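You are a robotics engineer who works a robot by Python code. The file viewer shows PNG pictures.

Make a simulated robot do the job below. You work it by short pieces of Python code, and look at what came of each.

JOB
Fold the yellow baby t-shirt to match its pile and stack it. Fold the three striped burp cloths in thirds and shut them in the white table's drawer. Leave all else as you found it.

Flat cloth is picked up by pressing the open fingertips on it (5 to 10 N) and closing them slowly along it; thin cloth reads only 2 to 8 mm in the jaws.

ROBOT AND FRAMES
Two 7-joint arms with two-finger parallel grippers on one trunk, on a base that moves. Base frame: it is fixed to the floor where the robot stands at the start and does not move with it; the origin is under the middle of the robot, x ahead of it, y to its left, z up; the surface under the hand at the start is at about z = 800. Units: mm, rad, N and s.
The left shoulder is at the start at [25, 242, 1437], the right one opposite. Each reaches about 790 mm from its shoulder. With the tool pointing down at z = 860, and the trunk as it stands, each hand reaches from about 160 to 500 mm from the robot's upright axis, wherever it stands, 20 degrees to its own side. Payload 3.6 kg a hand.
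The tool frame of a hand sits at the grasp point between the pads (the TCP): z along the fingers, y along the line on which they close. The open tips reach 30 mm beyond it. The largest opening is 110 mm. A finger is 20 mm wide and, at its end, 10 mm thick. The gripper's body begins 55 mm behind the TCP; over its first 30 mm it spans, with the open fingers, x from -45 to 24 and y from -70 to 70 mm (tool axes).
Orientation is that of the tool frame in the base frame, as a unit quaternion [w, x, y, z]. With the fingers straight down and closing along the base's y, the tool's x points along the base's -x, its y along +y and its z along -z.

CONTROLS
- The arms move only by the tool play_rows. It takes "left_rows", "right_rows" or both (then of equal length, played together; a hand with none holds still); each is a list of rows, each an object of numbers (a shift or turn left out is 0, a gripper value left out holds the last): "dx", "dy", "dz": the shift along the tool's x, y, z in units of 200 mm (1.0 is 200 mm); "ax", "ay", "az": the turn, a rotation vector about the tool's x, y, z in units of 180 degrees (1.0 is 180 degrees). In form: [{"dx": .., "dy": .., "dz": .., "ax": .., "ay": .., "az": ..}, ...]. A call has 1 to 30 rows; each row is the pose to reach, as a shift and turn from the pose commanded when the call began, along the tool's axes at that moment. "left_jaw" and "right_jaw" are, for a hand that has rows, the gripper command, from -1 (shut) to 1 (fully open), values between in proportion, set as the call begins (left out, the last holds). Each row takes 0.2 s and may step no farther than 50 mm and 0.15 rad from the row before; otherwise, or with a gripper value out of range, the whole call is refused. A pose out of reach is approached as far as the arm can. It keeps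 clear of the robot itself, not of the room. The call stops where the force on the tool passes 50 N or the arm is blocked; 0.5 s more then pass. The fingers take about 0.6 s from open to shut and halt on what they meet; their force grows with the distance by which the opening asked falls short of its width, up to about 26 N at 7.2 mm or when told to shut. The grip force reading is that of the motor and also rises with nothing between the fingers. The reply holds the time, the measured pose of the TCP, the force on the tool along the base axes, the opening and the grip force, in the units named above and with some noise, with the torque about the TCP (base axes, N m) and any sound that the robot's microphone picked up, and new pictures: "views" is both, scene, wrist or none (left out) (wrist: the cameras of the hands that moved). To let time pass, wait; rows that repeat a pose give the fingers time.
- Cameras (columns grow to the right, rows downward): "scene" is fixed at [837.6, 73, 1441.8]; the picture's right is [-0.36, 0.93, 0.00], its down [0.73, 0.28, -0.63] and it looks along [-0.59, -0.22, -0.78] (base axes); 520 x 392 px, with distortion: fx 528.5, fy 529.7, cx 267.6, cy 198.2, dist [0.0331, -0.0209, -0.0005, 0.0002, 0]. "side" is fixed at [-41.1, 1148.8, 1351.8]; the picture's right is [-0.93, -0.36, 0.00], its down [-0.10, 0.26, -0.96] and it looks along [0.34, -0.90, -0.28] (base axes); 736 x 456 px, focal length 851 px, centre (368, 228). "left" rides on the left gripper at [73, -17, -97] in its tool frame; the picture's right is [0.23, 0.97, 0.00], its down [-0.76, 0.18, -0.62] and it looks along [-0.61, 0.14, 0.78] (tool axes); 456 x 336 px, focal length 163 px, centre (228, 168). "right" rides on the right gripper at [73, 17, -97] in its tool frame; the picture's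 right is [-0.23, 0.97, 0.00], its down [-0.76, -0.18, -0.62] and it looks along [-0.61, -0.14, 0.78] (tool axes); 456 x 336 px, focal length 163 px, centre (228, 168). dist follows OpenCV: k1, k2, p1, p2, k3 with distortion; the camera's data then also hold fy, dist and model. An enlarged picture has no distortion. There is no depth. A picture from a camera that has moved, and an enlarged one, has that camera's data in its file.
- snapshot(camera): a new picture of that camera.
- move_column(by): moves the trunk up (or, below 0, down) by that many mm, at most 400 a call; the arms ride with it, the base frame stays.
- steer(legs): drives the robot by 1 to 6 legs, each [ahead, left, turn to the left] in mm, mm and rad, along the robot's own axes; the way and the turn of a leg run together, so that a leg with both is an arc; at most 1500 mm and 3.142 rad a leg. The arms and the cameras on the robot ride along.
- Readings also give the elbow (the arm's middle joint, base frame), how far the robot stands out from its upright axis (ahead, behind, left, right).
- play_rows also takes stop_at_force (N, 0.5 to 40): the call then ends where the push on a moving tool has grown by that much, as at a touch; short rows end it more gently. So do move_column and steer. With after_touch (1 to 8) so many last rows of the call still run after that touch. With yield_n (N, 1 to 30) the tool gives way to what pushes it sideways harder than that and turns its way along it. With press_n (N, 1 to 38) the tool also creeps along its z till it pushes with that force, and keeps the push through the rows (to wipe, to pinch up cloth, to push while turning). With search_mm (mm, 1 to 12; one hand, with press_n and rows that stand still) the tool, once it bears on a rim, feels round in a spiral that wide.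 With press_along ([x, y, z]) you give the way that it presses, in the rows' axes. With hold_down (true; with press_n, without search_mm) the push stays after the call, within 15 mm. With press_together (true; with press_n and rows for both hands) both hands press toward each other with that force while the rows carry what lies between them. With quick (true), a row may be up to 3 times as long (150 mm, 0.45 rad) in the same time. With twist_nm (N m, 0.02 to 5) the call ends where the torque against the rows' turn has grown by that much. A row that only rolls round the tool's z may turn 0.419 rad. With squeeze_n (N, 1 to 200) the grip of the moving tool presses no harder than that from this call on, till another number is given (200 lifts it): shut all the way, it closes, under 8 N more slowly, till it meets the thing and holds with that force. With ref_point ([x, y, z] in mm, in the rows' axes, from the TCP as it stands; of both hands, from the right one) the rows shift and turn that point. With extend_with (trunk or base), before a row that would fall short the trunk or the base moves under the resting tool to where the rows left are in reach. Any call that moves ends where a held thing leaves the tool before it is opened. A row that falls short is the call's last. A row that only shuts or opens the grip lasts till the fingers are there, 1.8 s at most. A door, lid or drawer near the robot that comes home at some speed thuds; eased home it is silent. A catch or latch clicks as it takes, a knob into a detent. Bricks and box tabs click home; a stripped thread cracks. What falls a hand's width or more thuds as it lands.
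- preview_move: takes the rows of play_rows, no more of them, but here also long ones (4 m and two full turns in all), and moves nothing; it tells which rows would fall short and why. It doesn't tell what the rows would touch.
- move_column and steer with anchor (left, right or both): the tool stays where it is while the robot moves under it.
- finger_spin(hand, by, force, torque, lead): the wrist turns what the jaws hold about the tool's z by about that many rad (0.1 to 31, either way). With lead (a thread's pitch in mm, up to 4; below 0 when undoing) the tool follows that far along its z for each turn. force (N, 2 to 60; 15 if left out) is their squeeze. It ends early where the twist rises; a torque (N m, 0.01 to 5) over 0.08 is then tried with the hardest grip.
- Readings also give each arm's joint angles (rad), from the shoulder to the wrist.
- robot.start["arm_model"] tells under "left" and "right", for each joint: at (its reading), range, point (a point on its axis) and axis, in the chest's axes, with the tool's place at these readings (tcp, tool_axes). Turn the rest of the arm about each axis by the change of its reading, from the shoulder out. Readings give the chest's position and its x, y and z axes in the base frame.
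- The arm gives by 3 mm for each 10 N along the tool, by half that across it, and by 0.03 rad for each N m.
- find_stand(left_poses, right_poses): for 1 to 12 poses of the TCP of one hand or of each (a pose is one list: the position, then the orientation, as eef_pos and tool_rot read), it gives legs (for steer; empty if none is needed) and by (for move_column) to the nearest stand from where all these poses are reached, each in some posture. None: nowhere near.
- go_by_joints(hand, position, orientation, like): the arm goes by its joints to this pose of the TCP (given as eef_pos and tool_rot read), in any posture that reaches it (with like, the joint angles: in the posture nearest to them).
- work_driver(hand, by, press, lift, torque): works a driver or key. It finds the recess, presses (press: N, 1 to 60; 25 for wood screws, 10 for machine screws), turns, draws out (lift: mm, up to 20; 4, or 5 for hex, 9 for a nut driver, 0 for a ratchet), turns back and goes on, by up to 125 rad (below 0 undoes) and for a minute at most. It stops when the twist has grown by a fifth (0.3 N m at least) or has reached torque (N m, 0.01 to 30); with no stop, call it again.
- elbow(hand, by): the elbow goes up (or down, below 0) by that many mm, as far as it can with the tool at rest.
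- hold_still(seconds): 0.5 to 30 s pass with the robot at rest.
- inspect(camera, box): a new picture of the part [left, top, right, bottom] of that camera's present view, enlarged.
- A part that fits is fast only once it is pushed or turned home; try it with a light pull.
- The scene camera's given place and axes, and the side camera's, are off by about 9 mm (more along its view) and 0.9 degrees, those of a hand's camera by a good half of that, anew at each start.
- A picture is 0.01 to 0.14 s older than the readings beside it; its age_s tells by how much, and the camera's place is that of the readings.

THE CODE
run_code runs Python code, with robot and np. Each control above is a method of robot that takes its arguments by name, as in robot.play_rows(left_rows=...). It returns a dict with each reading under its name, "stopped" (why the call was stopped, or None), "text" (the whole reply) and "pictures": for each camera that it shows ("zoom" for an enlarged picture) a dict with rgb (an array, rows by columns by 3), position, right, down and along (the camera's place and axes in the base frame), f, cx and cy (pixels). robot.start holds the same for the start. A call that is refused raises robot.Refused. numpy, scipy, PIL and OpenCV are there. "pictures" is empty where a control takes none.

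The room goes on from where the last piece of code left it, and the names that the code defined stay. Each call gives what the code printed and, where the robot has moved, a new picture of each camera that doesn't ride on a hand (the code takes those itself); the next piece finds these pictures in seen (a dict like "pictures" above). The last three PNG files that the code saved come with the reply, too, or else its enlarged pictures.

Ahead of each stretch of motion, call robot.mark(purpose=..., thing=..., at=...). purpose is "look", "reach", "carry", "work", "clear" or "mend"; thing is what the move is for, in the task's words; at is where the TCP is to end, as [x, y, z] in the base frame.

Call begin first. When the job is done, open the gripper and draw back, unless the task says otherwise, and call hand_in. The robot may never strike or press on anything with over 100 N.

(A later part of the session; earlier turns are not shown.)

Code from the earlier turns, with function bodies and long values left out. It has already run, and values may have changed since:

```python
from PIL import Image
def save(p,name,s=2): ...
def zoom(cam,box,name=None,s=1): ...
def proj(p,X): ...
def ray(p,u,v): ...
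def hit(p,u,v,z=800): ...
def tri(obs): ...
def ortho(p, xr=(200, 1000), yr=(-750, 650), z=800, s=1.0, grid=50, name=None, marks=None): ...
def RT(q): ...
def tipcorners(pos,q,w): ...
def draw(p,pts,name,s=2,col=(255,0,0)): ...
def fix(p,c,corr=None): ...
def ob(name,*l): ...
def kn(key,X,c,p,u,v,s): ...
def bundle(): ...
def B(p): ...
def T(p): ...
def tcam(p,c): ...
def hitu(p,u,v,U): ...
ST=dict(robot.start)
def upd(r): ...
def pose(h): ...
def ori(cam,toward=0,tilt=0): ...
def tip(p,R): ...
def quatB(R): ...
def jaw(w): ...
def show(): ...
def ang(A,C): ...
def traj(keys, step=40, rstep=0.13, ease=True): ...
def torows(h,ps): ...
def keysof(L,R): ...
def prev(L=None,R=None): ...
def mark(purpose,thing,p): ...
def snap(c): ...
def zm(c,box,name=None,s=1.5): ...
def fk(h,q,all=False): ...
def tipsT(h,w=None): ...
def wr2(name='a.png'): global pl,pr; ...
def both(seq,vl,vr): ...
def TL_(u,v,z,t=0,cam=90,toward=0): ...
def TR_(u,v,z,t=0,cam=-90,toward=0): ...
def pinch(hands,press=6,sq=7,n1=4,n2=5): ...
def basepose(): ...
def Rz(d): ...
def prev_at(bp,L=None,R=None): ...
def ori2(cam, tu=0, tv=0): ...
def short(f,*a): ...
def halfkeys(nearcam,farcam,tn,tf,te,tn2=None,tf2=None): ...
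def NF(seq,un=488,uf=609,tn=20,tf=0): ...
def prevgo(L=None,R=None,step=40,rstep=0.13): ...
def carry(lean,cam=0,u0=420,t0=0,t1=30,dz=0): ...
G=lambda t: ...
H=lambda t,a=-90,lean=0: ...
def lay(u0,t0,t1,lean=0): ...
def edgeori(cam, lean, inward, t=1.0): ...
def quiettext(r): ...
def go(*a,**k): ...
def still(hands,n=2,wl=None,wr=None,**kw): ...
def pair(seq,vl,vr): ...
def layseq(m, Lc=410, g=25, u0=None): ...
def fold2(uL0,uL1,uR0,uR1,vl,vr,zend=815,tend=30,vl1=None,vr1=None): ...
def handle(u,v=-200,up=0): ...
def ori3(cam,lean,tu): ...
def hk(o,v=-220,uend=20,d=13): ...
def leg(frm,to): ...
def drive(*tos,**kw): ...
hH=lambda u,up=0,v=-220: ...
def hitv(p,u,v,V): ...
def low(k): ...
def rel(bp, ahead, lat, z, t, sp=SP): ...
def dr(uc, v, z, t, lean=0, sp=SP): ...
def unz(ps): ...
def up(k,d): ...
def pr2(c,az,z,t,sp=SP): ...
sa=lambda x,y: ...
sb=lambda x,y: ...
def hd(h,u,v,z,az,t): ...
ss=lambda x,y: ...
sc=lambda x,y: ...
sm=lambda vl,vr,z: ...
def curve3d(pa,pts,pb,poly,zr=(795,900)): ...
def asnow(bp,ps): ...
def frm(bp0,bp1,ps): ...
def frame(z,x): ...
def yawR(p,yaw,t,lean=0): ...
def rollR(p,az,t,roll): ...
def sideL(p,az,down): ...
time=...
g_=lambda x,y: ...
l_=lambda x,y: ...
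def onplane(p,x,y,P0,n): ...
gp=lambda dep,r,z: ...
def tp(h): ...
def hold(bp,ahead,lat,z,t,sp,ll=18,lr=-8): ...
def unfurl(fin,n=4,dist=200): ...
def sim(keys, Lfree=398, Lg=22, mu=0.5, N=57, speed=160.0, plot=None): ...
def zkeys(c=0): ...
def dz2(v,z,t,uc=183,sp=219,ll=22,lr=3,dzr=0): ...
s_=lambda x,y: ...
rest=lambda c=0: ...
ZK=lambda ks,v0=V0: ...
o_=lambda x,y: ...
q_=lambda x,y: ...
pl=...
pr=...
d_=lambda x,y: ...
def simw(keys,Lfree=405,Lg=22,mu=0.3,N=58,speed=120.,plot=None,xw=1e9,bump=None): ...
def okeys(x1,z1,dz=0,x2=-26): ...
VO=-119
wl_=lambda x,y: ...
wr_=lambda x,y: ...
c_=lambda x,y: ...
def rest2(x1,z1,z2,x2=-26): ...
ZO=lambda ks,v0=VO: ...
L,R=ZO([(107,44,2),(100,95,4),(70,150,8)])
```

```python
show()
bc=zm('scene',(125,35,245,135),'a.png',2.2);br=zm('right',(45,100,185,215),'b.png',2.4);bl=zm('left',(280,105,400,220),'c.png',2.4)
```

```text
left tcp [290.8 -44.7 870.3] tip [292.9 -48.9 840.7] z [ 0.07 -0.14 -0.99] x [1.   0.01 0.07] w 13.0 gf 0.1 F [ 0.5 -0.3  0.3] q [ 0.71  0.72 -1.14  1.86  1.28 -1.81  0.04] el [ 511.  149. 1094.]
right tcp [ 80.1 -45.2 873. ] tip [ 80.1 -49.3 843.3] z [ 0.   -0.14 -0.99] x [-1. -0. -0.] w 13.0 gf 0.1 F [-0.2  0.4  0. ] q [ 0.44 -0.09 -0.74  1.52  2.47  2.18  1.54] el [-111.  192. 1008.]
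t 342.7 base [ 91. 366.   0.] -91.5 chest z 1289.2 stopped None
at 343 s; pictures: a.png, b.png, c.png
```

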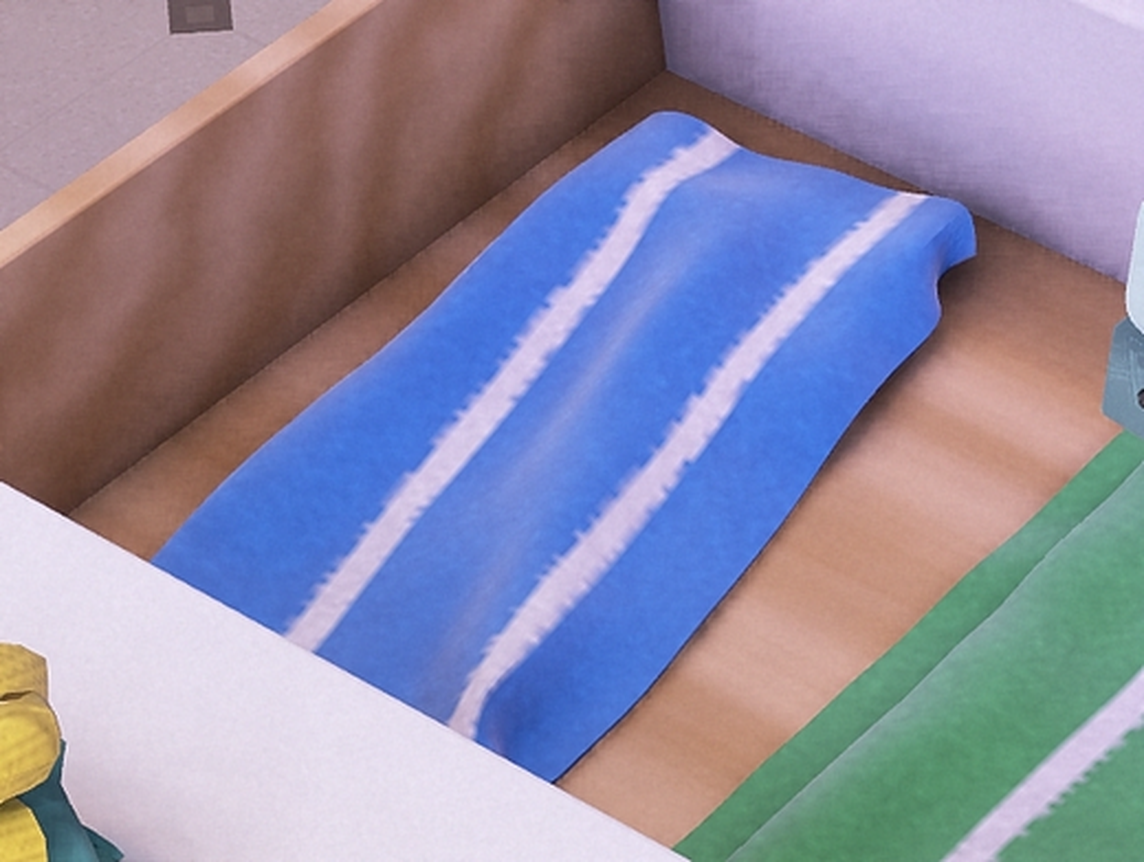

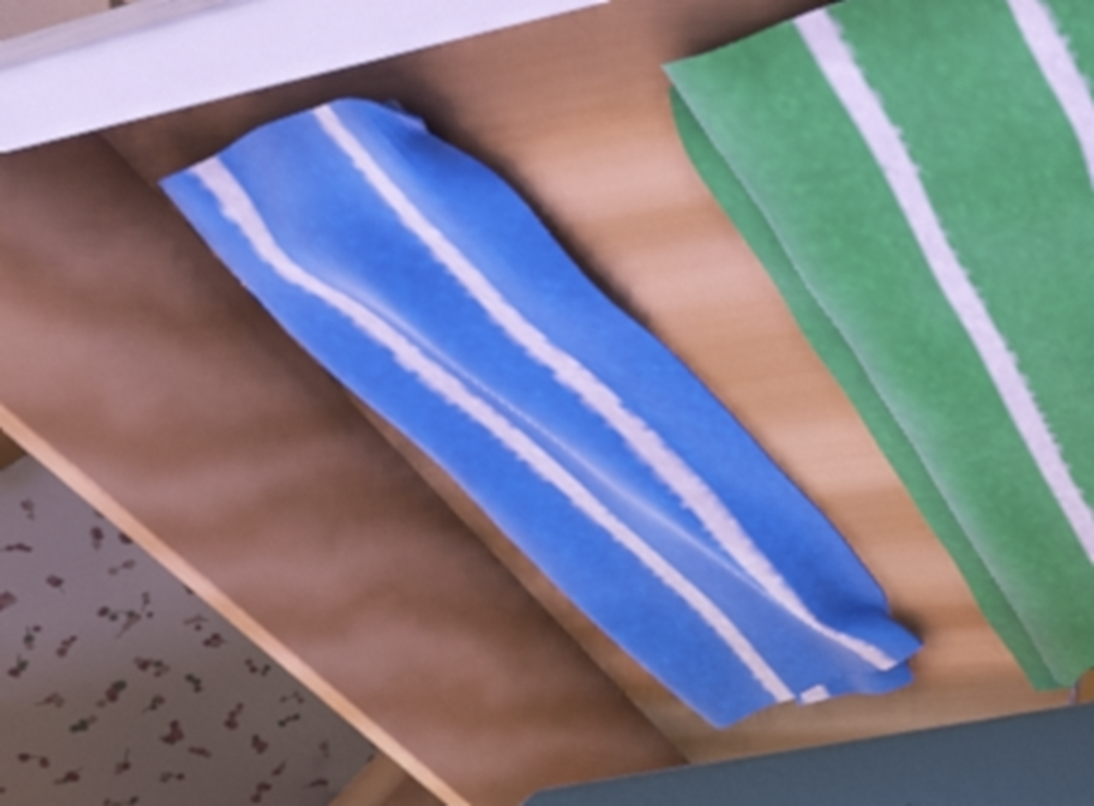

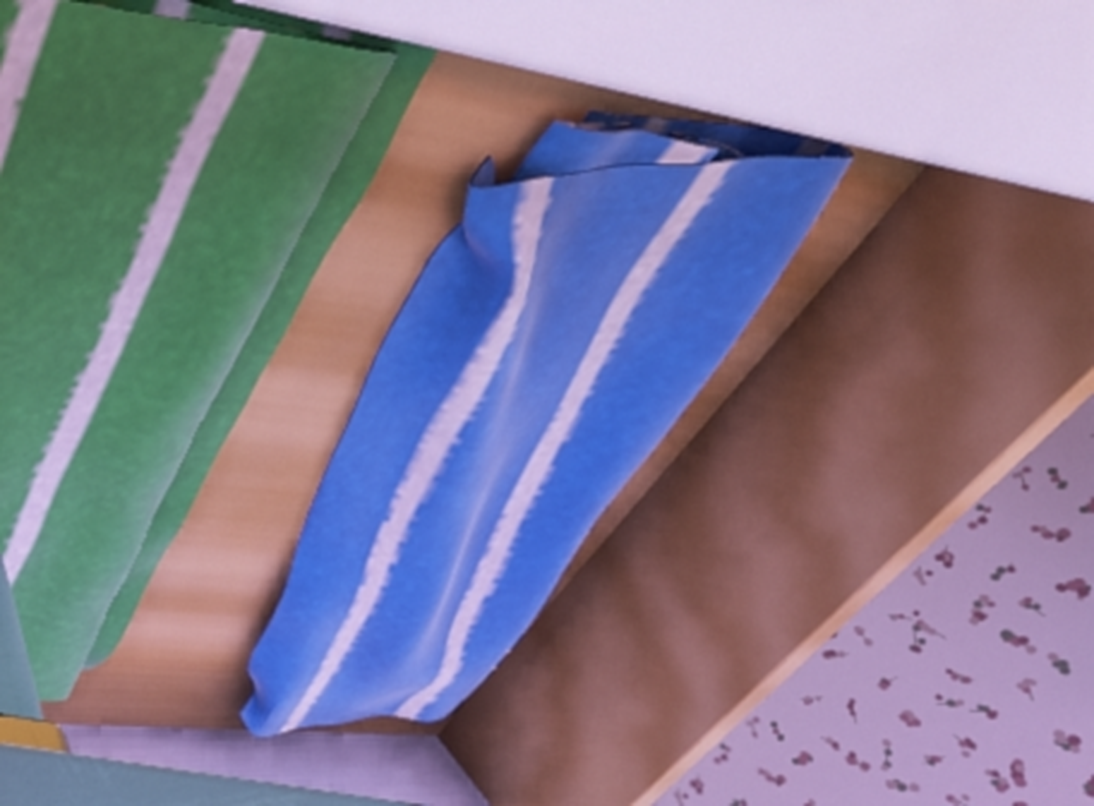

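```python
zr_=(688,760)
print('382',curve3d(bc,np.array([(912,200),(820,275),(740,365),(660,470),(570,580),(500,660),(465,725)])/2.2,br,np.array([(322,108),(380,185),(460,265),(560,365),(650,450),(720,530),(800,610),(885,662)])/2.4,zr_).round())
print('323',curve3d(bc,np.array([(725,140),(660,185),(610,255),(520,365),(420,490),(305,640)])/2.2,br,np.array([(205,168),(250,225),(290,275),(400,345),(520,445),(640,550),(730,635),(782,695)])/2.4,zr_).round())
print('edge',curve3d(bc,np.array([(938,320),(860,410),(790,510),(700,625),(630,710),(560,778)])/2.2,br,np.array([(430,133),(500,178),(580,270),(650,335),(760,450),(850,550),(890,610)])/2.4,zr_).round())
c_=lambda x,y:(bc,x/2.2,y/2.2);r_=lambda x,y:(br,x/2.4,y/2.4);l_=lambda x,y:(bl,x/2.4,y/2.4)
for n,o in[('R382',[c_(912,197),r_(322,108),l_(288,728)]),('R323',[c_(725,138),r_(205,165),l_(405,715)]),('Rcorner',[c_(975,255),l_(241,712)]),('L382',[r_(887,663),l_(538,180)]),('L323',[r_(783,696),l_(715,163)]),('Lfar',[r_(722,728),l_(850,156)]),('Lcorner',[r_(921,645),l_(488,157)]),('Lnear',[r_(912,678),l_(556,123)])]:
    X,e=tri(o);print(n,X.round(),np.round(e,1))
```

```text
382 [[  63. -351.  712.    0.]
 [  95. -355.  706.    0.]
 [ 133. -350.  706.    0.]
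 [ 174. -340.  706.    0.]
 [ 221. -326.  712.    0.]
 [ 251. -321.  710.    0.]
 [ 270. -316.  708.    0.]]
323 [[  72. -406.  712.    0.]
 [  98. -405.  714.    0.]
 [ 121. -403.  707.    0.]
 [ 161. -398.  700.    0.]
 [ 208. -388.  698.    0.]
 [ 267. -369.  704.    0.]]
edge [[  85. -326.  700.    0.]
 [ 123. -320.  700.    0.]
 [ 162. -310.  699.    0.]
 [ 206. -301.  699.    0.]
 [ 239. -293.  702.    0.]
 [ 265. -292.  701.    2.]]
R382 [  56. -357.  704.] [1.6 2.4 3.9]
R323 [  64. -413.  702.] [2.  2.9 4.9]
Rcorner [  42. -350.  681.] [0.7 0.7]
L382 [ 290. -305.  703.] [2.5 2.5]
L323 [ 305. -360.  704.] [3.7 3.7]
Lfar [ 316. -394.  710.] [3.1 3.1]
Lcorner [ 291. -294.  694.] [2.7 2.7]
Lnear [ 305. -304.  698.] [2.4 2.4]
at 343 s; pictures: none, as the robot has not moved
```

```python
bB=(115,196,-90);dzc=72
def blue(z,t=10,back=0):
    return (tip((268,-300+back,z),Rz(-90+6)@ori3(90,16,t)),tip((82,-336+back,z+2),Rz(-90+10)@ori3(-90,0,t)))
ZB=lambda ks,v0=-432,sp=192:unz([dz2(v0+x,690+z,t,184,sp,12,0,0) for x,z,t in ks])
kb=[(60,200,25),(20,330,38),(0,432,45),(-5,412,45),(15,393,43),(78,372,40),(138,325,32),(162,280,26),(165,254,24),(112,218,24),(35,171,27),(-3,137,30),(-11,128,31),(4,111,31),(64,82,30),(112,51,30),(133,29,32)]
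L,R=unz([blue(760,10,10),blue(694)]);L2,R2=ZB(kb)
print(short(prev_at,bB,up(L+L2,dzc),up(R+R2,dzc)))
```

```text
every row is in reach
at 343 s; pictures: scene, side
```

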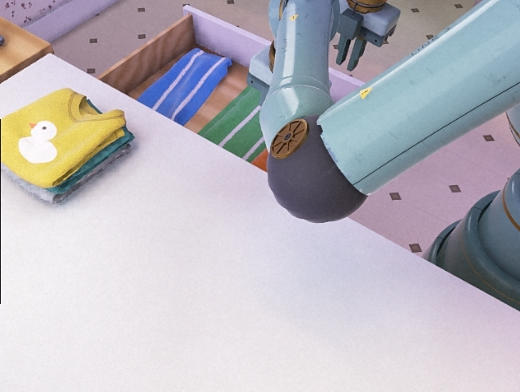

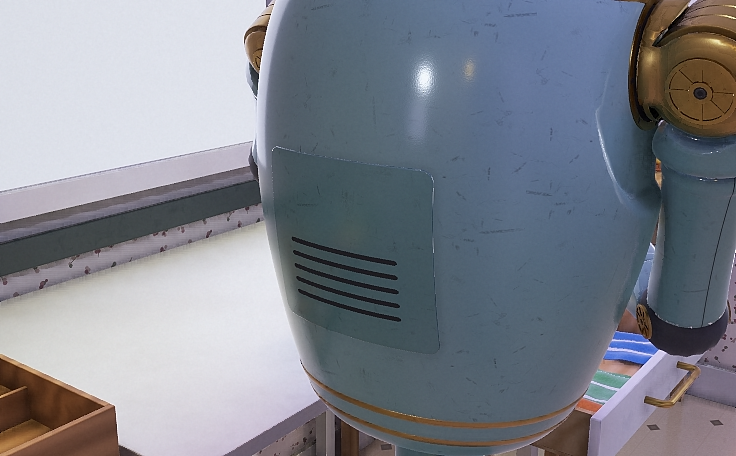

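```python
show()
print(kb); print(bB)
```

```text
left tcp [290.8 -44.7 870.3] tip [292.9 -48.9 840.7] z [ 0.07 -0.14 -0.99] x [1.   0.01 0.07] w 13.0 gf 0.1 F [ 0.5 -0.3  0.3] q [ 0.71  0.72 -1.14  1.86  1.28 -1.81  0.04] el [ 511.  149. 1094.]
right tcp [ 80.1 -45.2 873. ] tip [ 80.1 -49.3 843.3] z [ 0.   -0.14 -0.99] x [-1. -0. -0.] w 13.0 gf 0.1 F [-0.2  0.4  0. ] q [ 0.44 -0.09 -0.74  1.52  2.47  2.18  1.54] el [-111.  192. 1008.]
t 342.7 base [ 91. 366.   0.] -91.5 chest z 1289.2 stopped None
[(60, 200, 25), (20, 330, 38), (0, 432, 45), (-5, 412, 45), (15, 393, 43), (78, 372, 40), (138, 325, 32), (162, 280, 26), (165, 254, 24), (112, 218, 24), (35, 171, 27), (-3, 137, 30), (-11, 128, 31), (4, 111, 31), (64, 82, 30), (112, 51, 30), (133, 29, 32)]
(115, 196, -90)
at 343 s; pictures: none, as the robot has not moved
```

```python
wr2('a.png')
ps=snap('scene');Image.fromarray(ps['rgb']).resize((1040,784),Image.LANCZOS).save('b.png')
pd=snap('side');Image.fromarray(pd['rgb']).resize((1104,684),Image.LANCZOS).save('c.png')
```

```text
at 343 s; pictures: a.png, b.png, c.png
```

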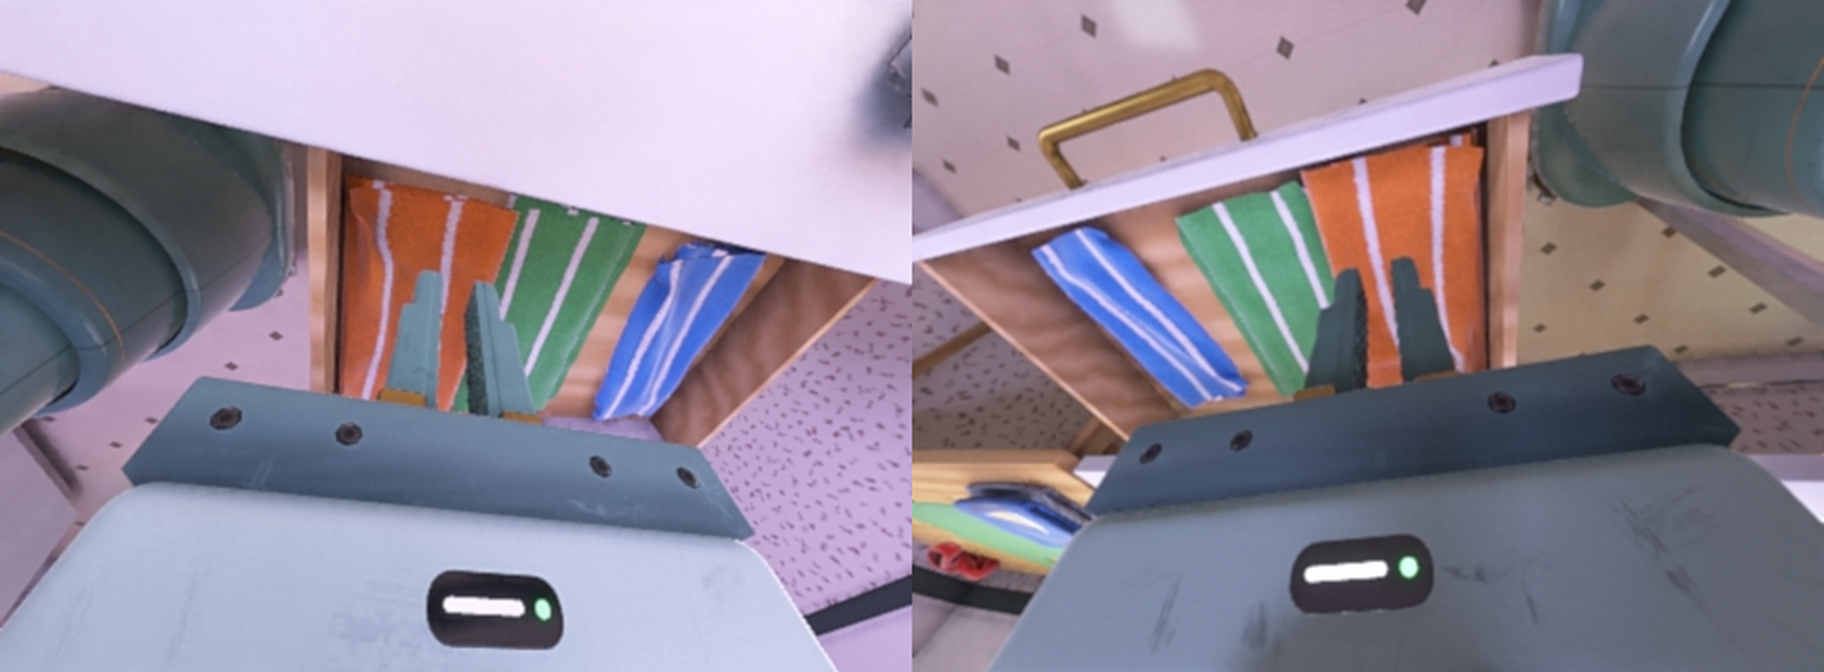

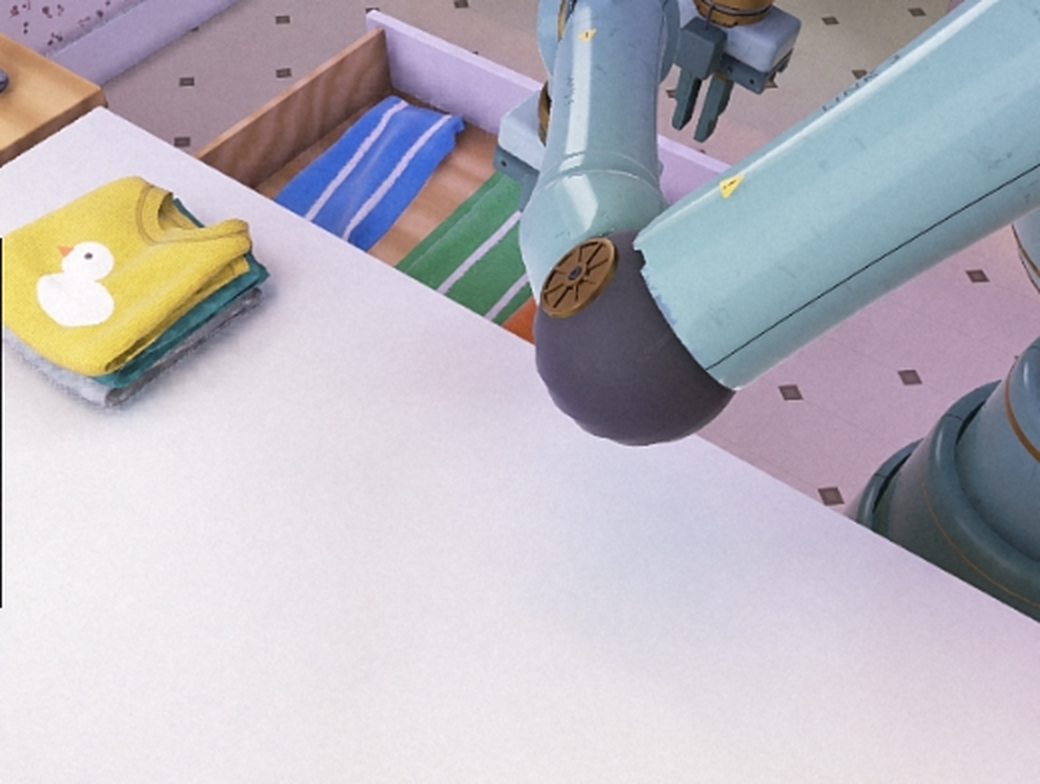

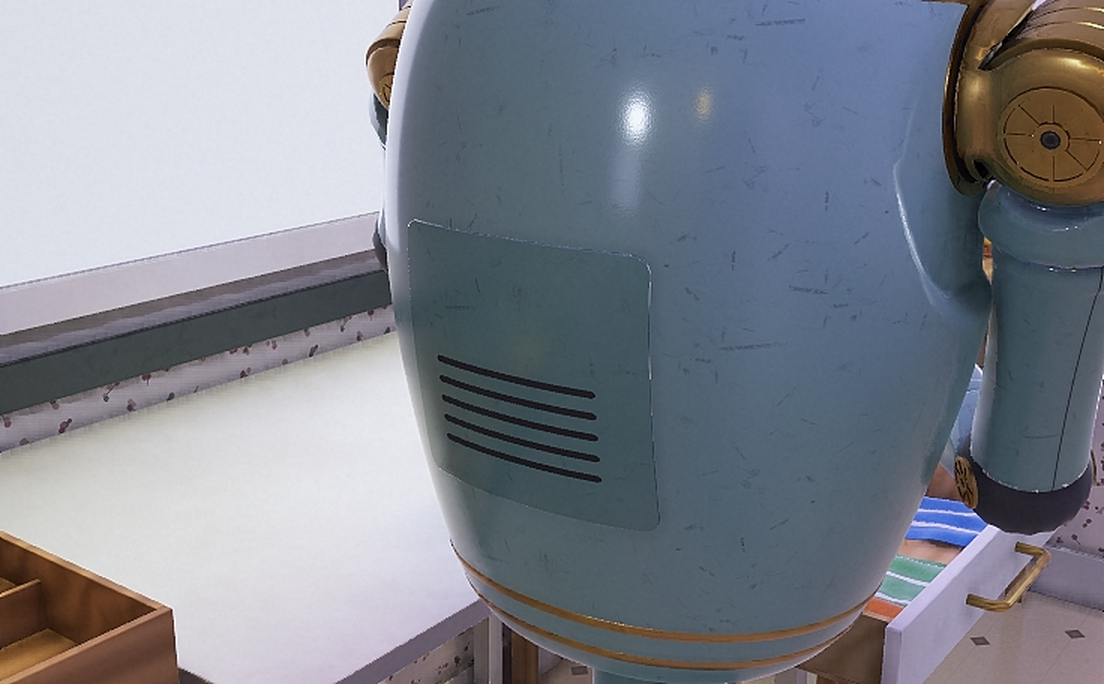

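```python
a,b=blue(835,10,10)
A_,B_=asnow(bB,a),asnow(bB,b)
print(A_[0].round(),B_[0].round())
prevgo([A_],[B_])
print({k:ST[k] for k in ST if 'stand' in k or 'out' in k})
```

```text
[ 222. -120.  863.] [  43. -150.  867.]
4 rows: every row is in reach
{'stands out': [460.0, 300.0, 500.0, 300.0], "left joints allow a turn about the tool's z of": [3.142, -3.665], "right joints allow a turn about the tool's z of": [0.349, -4.887], 'right hand out of reach, approached as far as the arm can': 'row 1'}
at 343 s; pictures: scene, side
```

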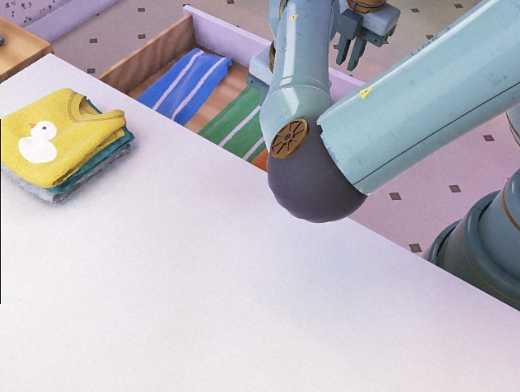

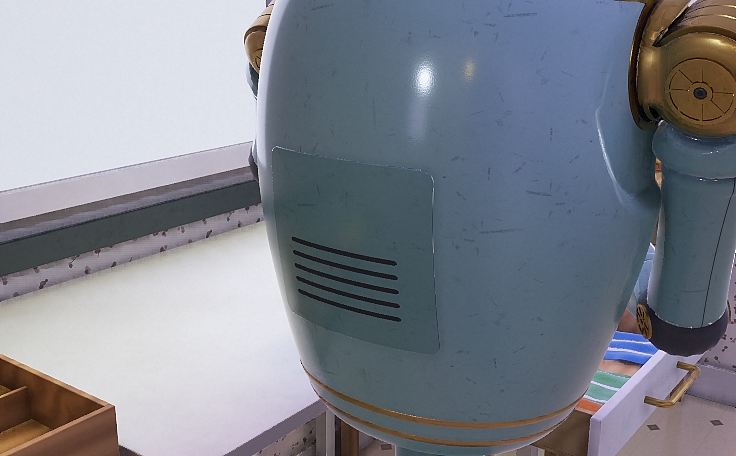

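```python
mark('mend','blue striped burp cloth',blue(760,10,10)[0][0])
go([A_],[B_],wl=22,wr=22,quiet=True)
drive(bB)
```

```text
left tcp [ 259.1 -288.1  862.9] tip [ 267.8 -292.1  834.5] z [ 0.29 -0.13 -0.95] x [0.95 0.15 0.27] w 22.0 gf 0.0 F [0.4 0.  0.9] q [ 0.88  0.32 -1.22  1.38  1.26 -2.03  0.2 ] el [ 426.  -81. 1086.]
right tcp [  80.9 -323.3  866.2] tip [  81.7 -328.6  836.7] z [ 0.03 -0.18 -0.98] x [-0.99 -0.17  0.  ] w 22.0 gf 0.2 F [-0.2  0.3 -0.1] q [ 0.63 -0.16 -0.49  1.14  2.62  1.87  1.32] el [ -65.  -37. 1043.]
t 346.9 base [115. 195.   0.] -90.1 chest z 1289.3 stopped None
at 347 s; pictures: scene, side
```

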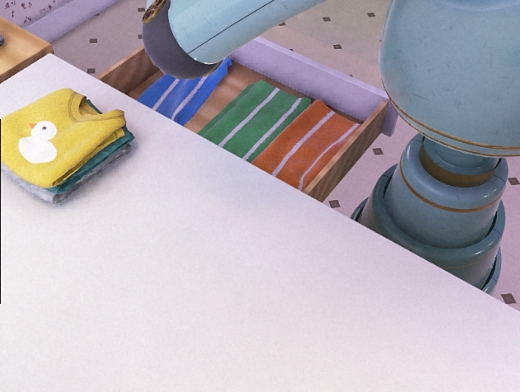

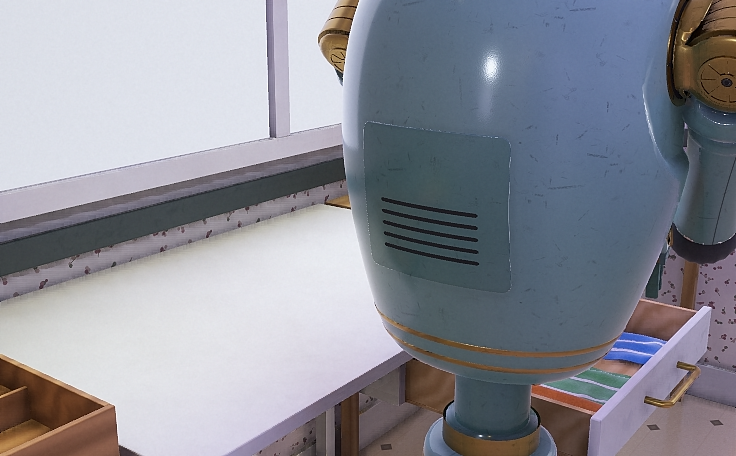

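```python
wr2('a.png');pl0,pr0=pl,pr
r=upd(robot.move_column(by=-72));print(quiettext(r));show()
wr2('b.png');pl1,pr1=pl,pr
```

```text
[]
left tcp [ 259.1 -288.4  791.6] tip [ 267.8 -292.4  763.2] z [ 0.29 -0.13 -0.95] x [0.95 0.15 0.27] w 22.0 gf 0.1 F [ 0.6 -0.2  0.6] q [ 0.82  0.31 -1.09  1.46  1.21 -2.16  0.22] el [425. -76. 990.]
right tcp [  80.9 -322.9  795.4] tip [  81.8 -328.2  765.9] z [ 0.03 -0.18 -0.98] x [-0.99 -0.17  0.  ] w 22.0 gf 0.1 F [-0.2  0.4 -0.1] q [ 0.63 -0.14 -0.52  1.25  2.59  1.93  1.31] el [-71. -41. 959.]
t 348.4 base [115. 195.   0.] -90.1 chest z 1217.6 stopped None
at 348 s; pictures: scene, side, a.png, b.png
```

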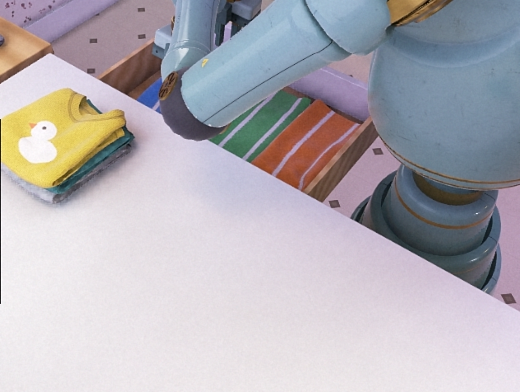

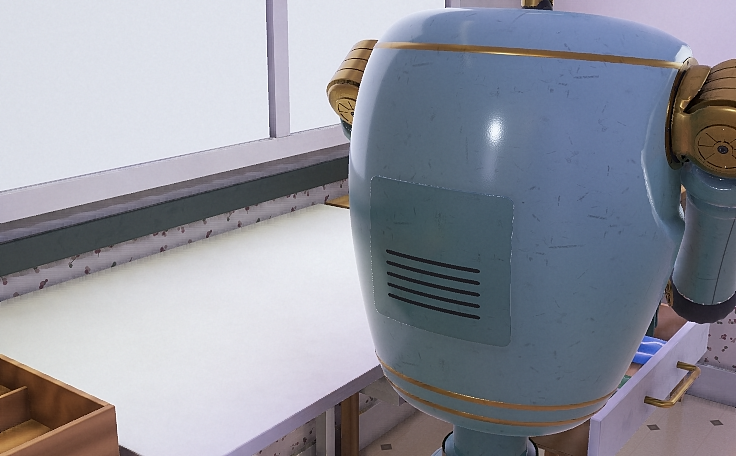

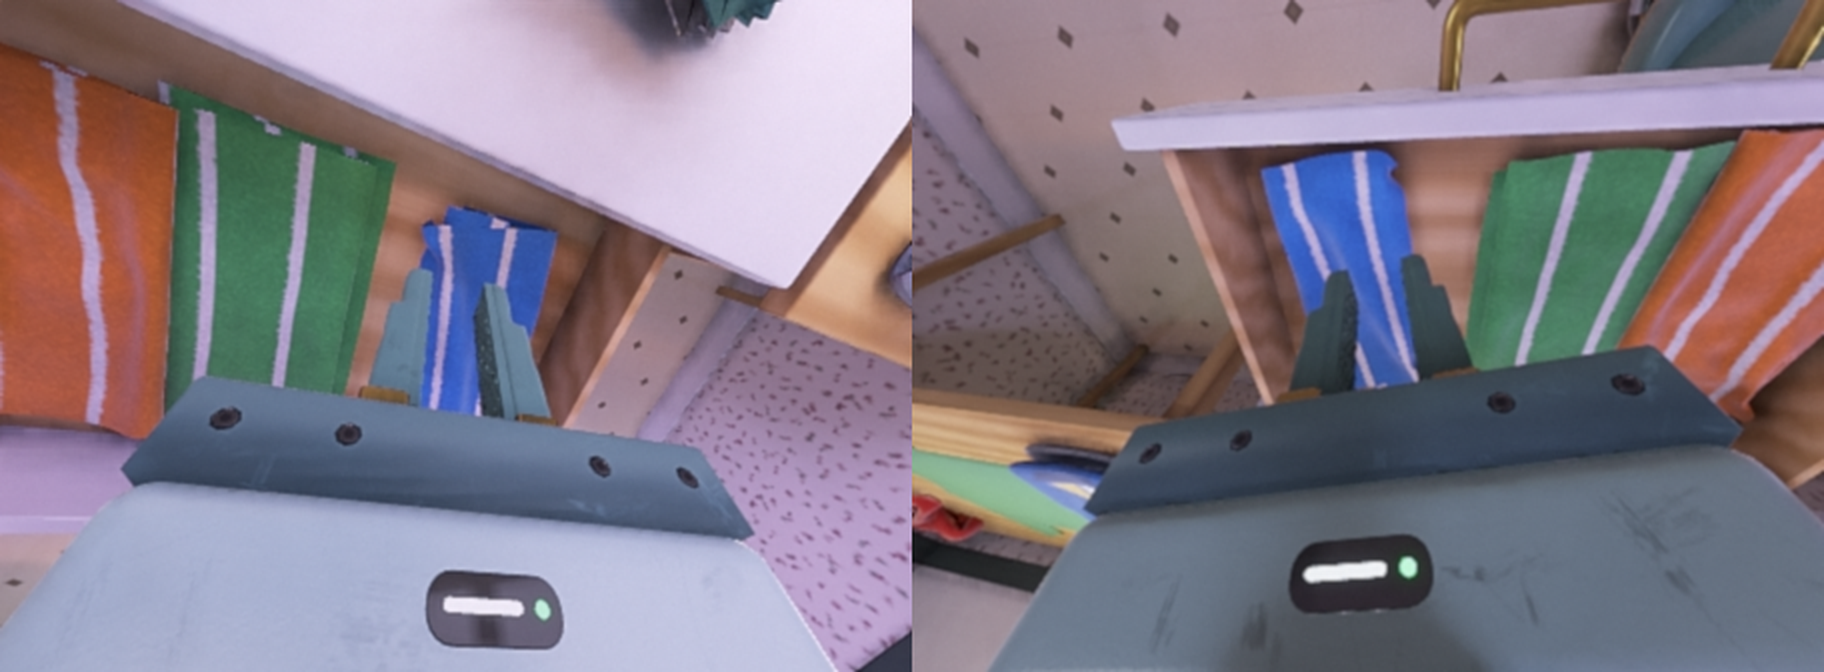

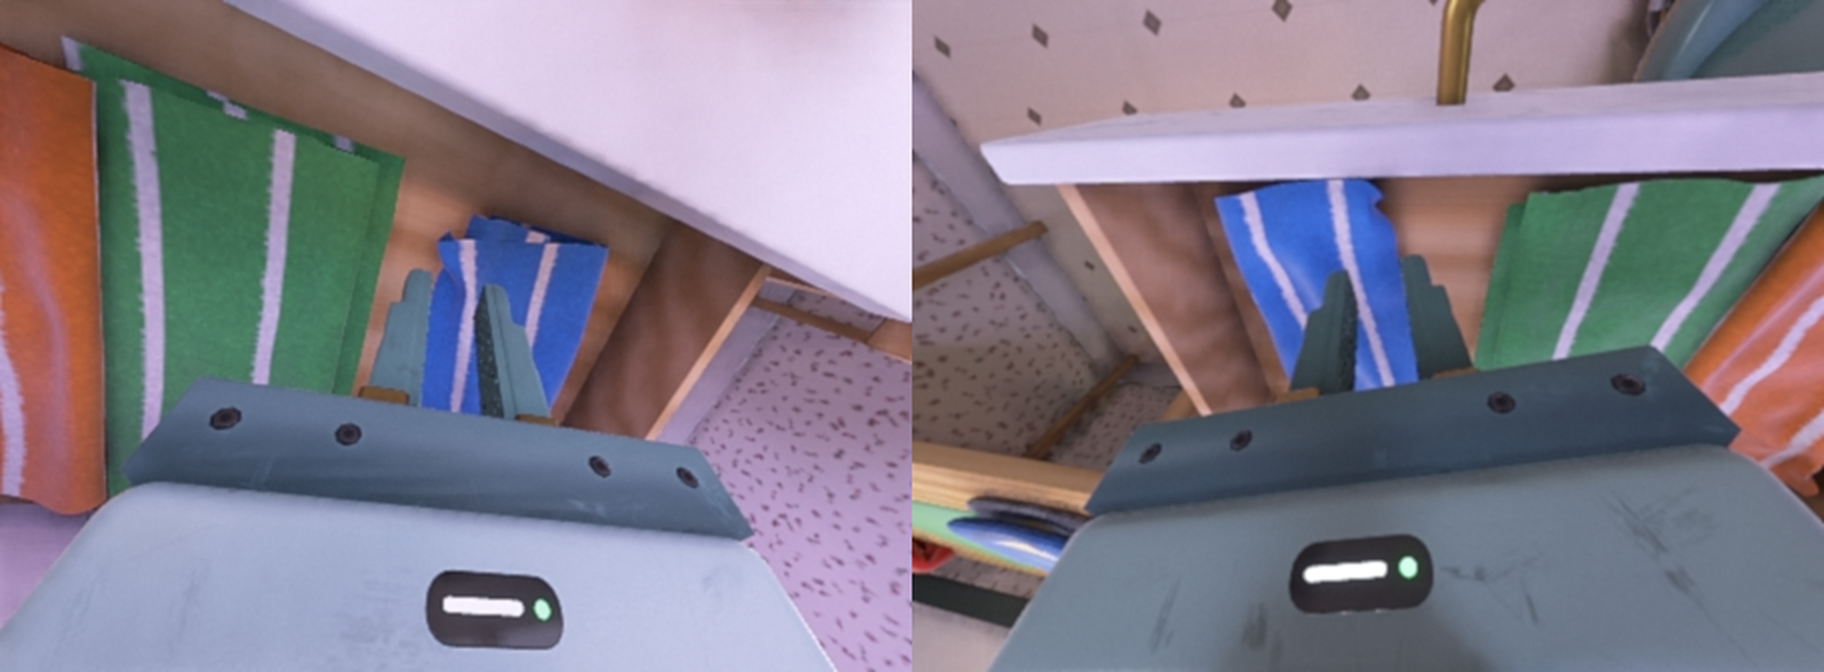

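```python
zl=zm('left',(190,85,330,210),'a.png',1.5)
zr=zm('right',(135,70,275,200),'b.png',1.5)
print(zl['rgb'].shape,zr['rgb'].shape)
il=ortho(zl,(150,360),(-450,-230),700,3.5,marks=tipsT('left'))
ir=ortho(zr,(0,210),(-450,-230),700,3.5,marks=tipsT('right'))
Image.fromarray(np.hstack([il,ir])).save('c.png')
```

```text
(336, 456, 3) (336, 456, 3)
at 348 s; pictures: a.png, b.png, c.png
```

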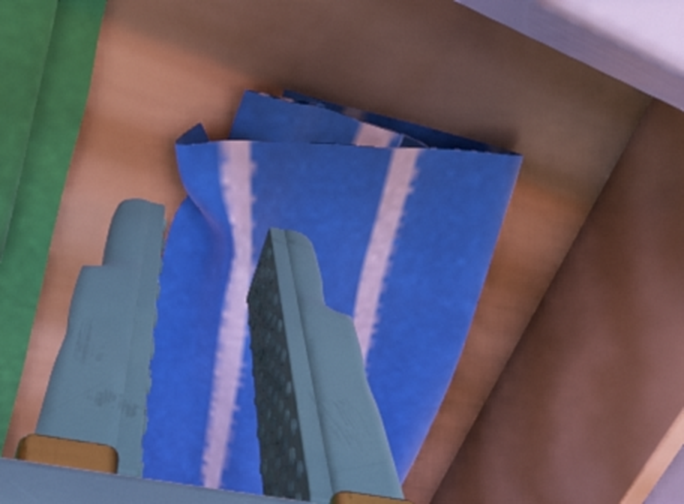

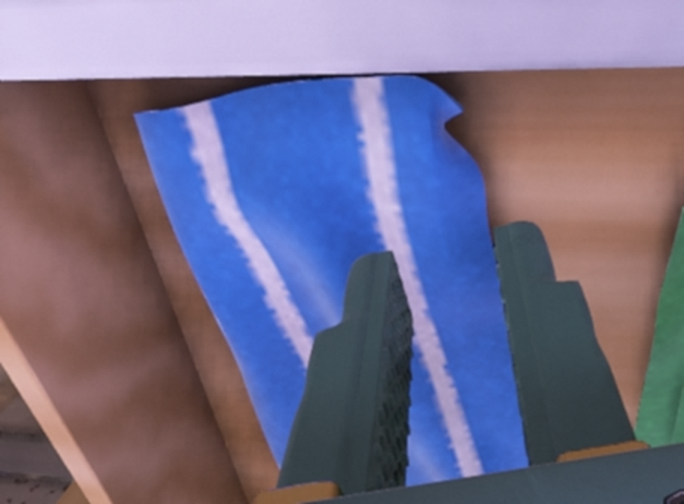

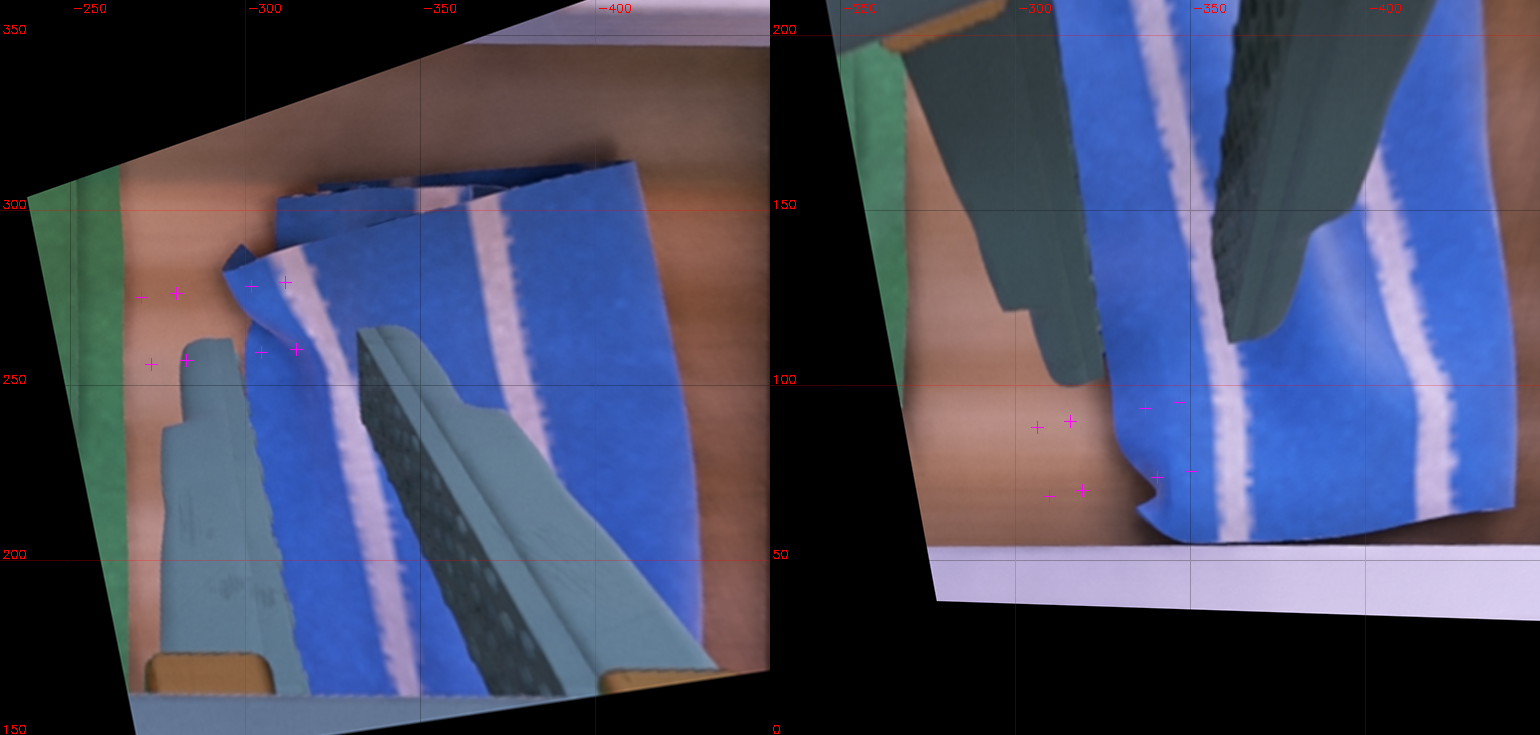

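```python
def blue2(z,t=10,back=0,zr=0):
    return (tip((259,-304+back,z),Rz(-90+4)@ori3(90,13,t)),tip((88,-332+back,z+zr),Rz(-90+9)@ori3(-90,0,t)))
a,b=blue2(703)
if prevgo([a],[b]):
    mark('mend','blue striped burp cloth',a[0])
    go([a],[b],wl=24,wr=24,step=25)
zl=zm('left',(180,90,320,193),'a.png',1.5)
zr=zm('right',(145,80,285,183),'b.png',1.5)
il=ortho(zl,(200,340),(-390,-250),700,5,marks=tipsT('left'))
ir=ortho(zr,(10,150),(-410,-270),700,5,marks=tipsT('right'))
Image.fromarray(np.hstack([il,ir])).save('c.png')
```

```text
3 rows: every row is in reach
left tcp [ 252.5 -299.6  730.6] tip [ 259.7 -304.2  701.8] z [ 0.24 -0.16 -0.96] x [0.97 0.11 0.22] w 24.8 gf 0.1 F [ 0.3 -0.1  0.6] q [ 0.8   0.26 -1.15  1.24  1.01 -1.8  -0.02] el [408. -74. 983.]
right tcp [  87.5 -327.3  731.3] tip [  88.3 -332.5  701.8] z [ 0.03 -0.17 -0.98] x [-0.99 -0.16  0.  ] w 24.8 gf 0.0 F [-0.1  0.2  0.1] q [ 0.62 -0.23 -0.41  0.96  2.62  1.61  1.41] el [-45. -38. 964.]
t 349.8 base [115. 195.   0.] -90.1 chest z 1217.6 stopped None
at 350 s; pictures: scene, side, a.png, b.png, c.png
```

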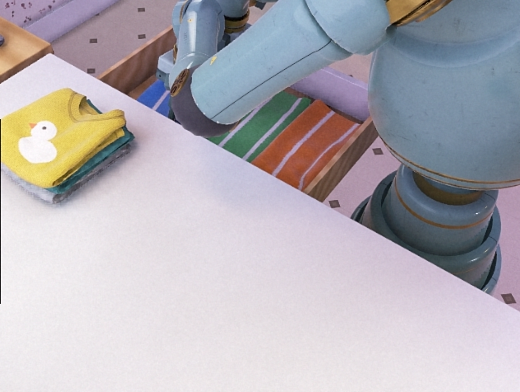

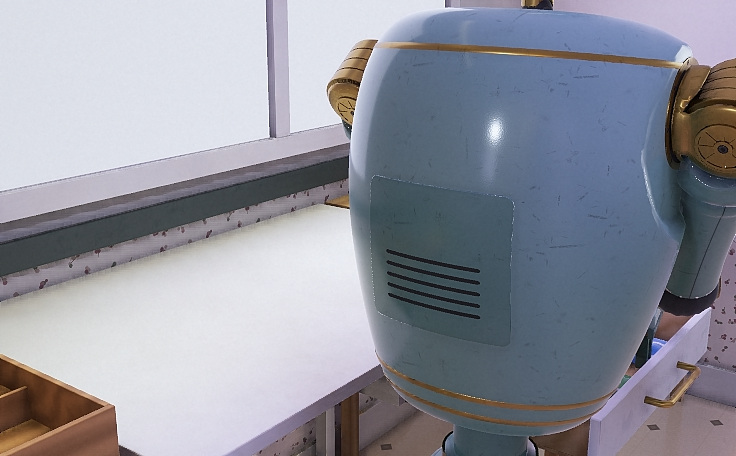

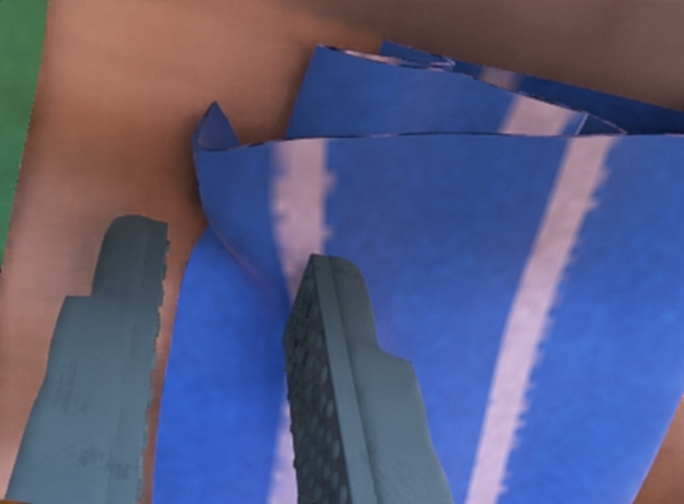

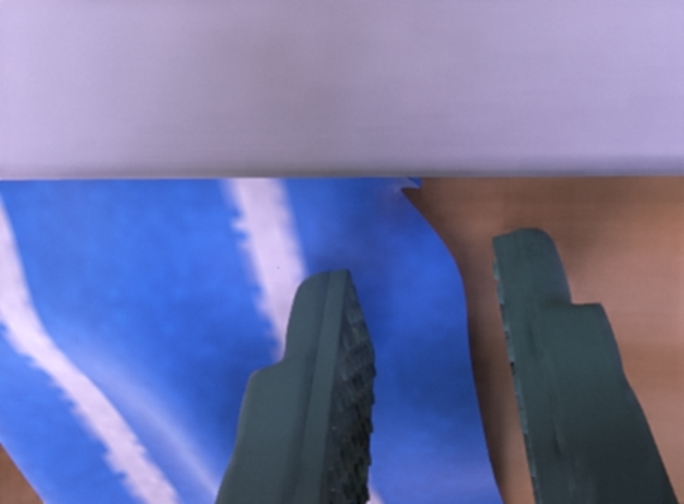

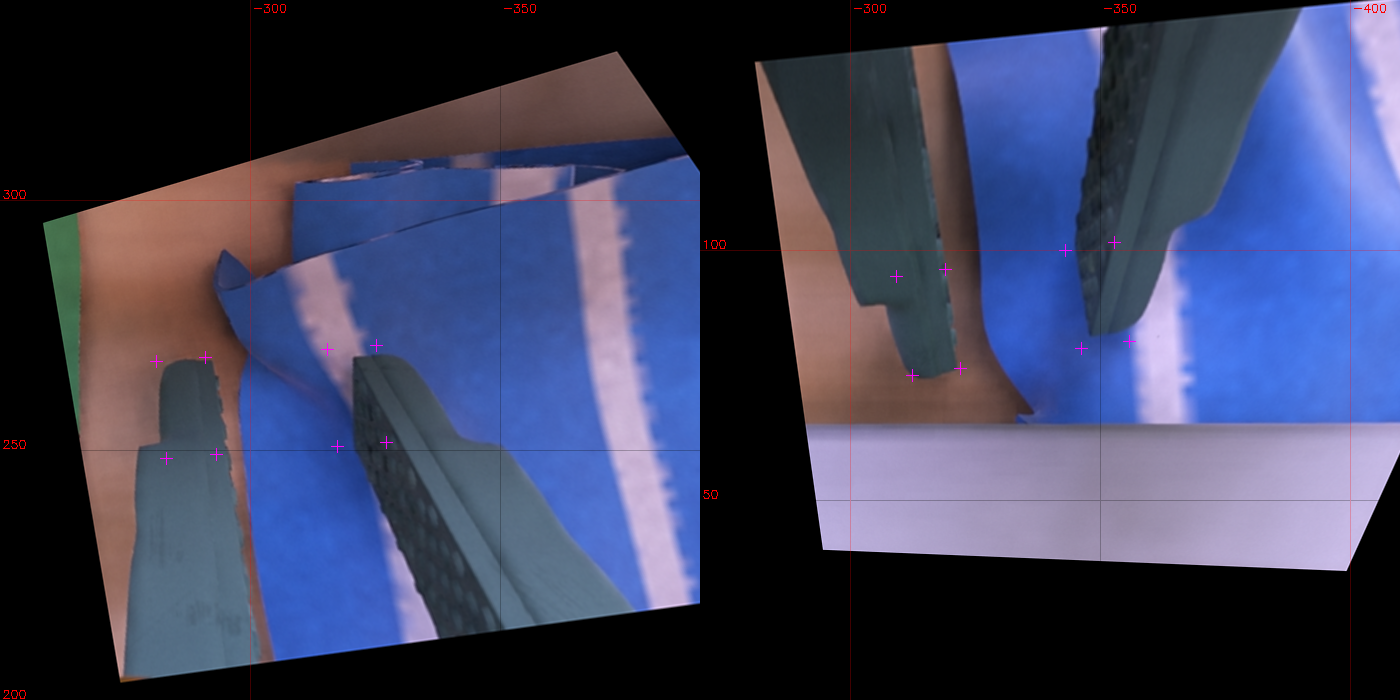

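```python
a=tip((258,-300.5,696),Rz(-90+4)@ori3(90,13,10));b=tip((89,-331.5,695),Rz(-90+9)@ori3(-90,0,10))
go([a],[b],step=25,quiet=True)
pinch(['left','right'],press=5,n1=2,n2=4)
zl=zm('left',(180,90,320,193),'a.png',1.5)
zr=zm('right',(145,80,285,183),'b.png',1.5)
```

```text
left tcp [ 251.4 -296.5  723.2] tip [ 258.4 -301.1  694.4] z [ 0.24 -0.15 -0.96] x [0.97 0.1  0.22] w 2.2 gf 14.8 F [0.5 0.8 5.2] q [ 0.79  0.25 -1.15  1.22  1.   -1.77 -0.03] el [407. -72. 981.]
right tcp [  88.1 -326.3  725.6] tip [  89.1 -331.5  696.1] z [ 0.03 -0.17 -0.98] x [-0.99 -0.16 -0.  ] w 11.9 gf 4.9 F [-0.   0.5  5.3] q [ 0.62 -0.24 -0.4   0.94  2.62  1.58  1.41] el [-44. -38. 965.]
t 353.7 base [115. 195.   0.] -90.1 chest z 1217.7 stopped None
at 354 s; pictures: scene, side, a.png, b.png
```

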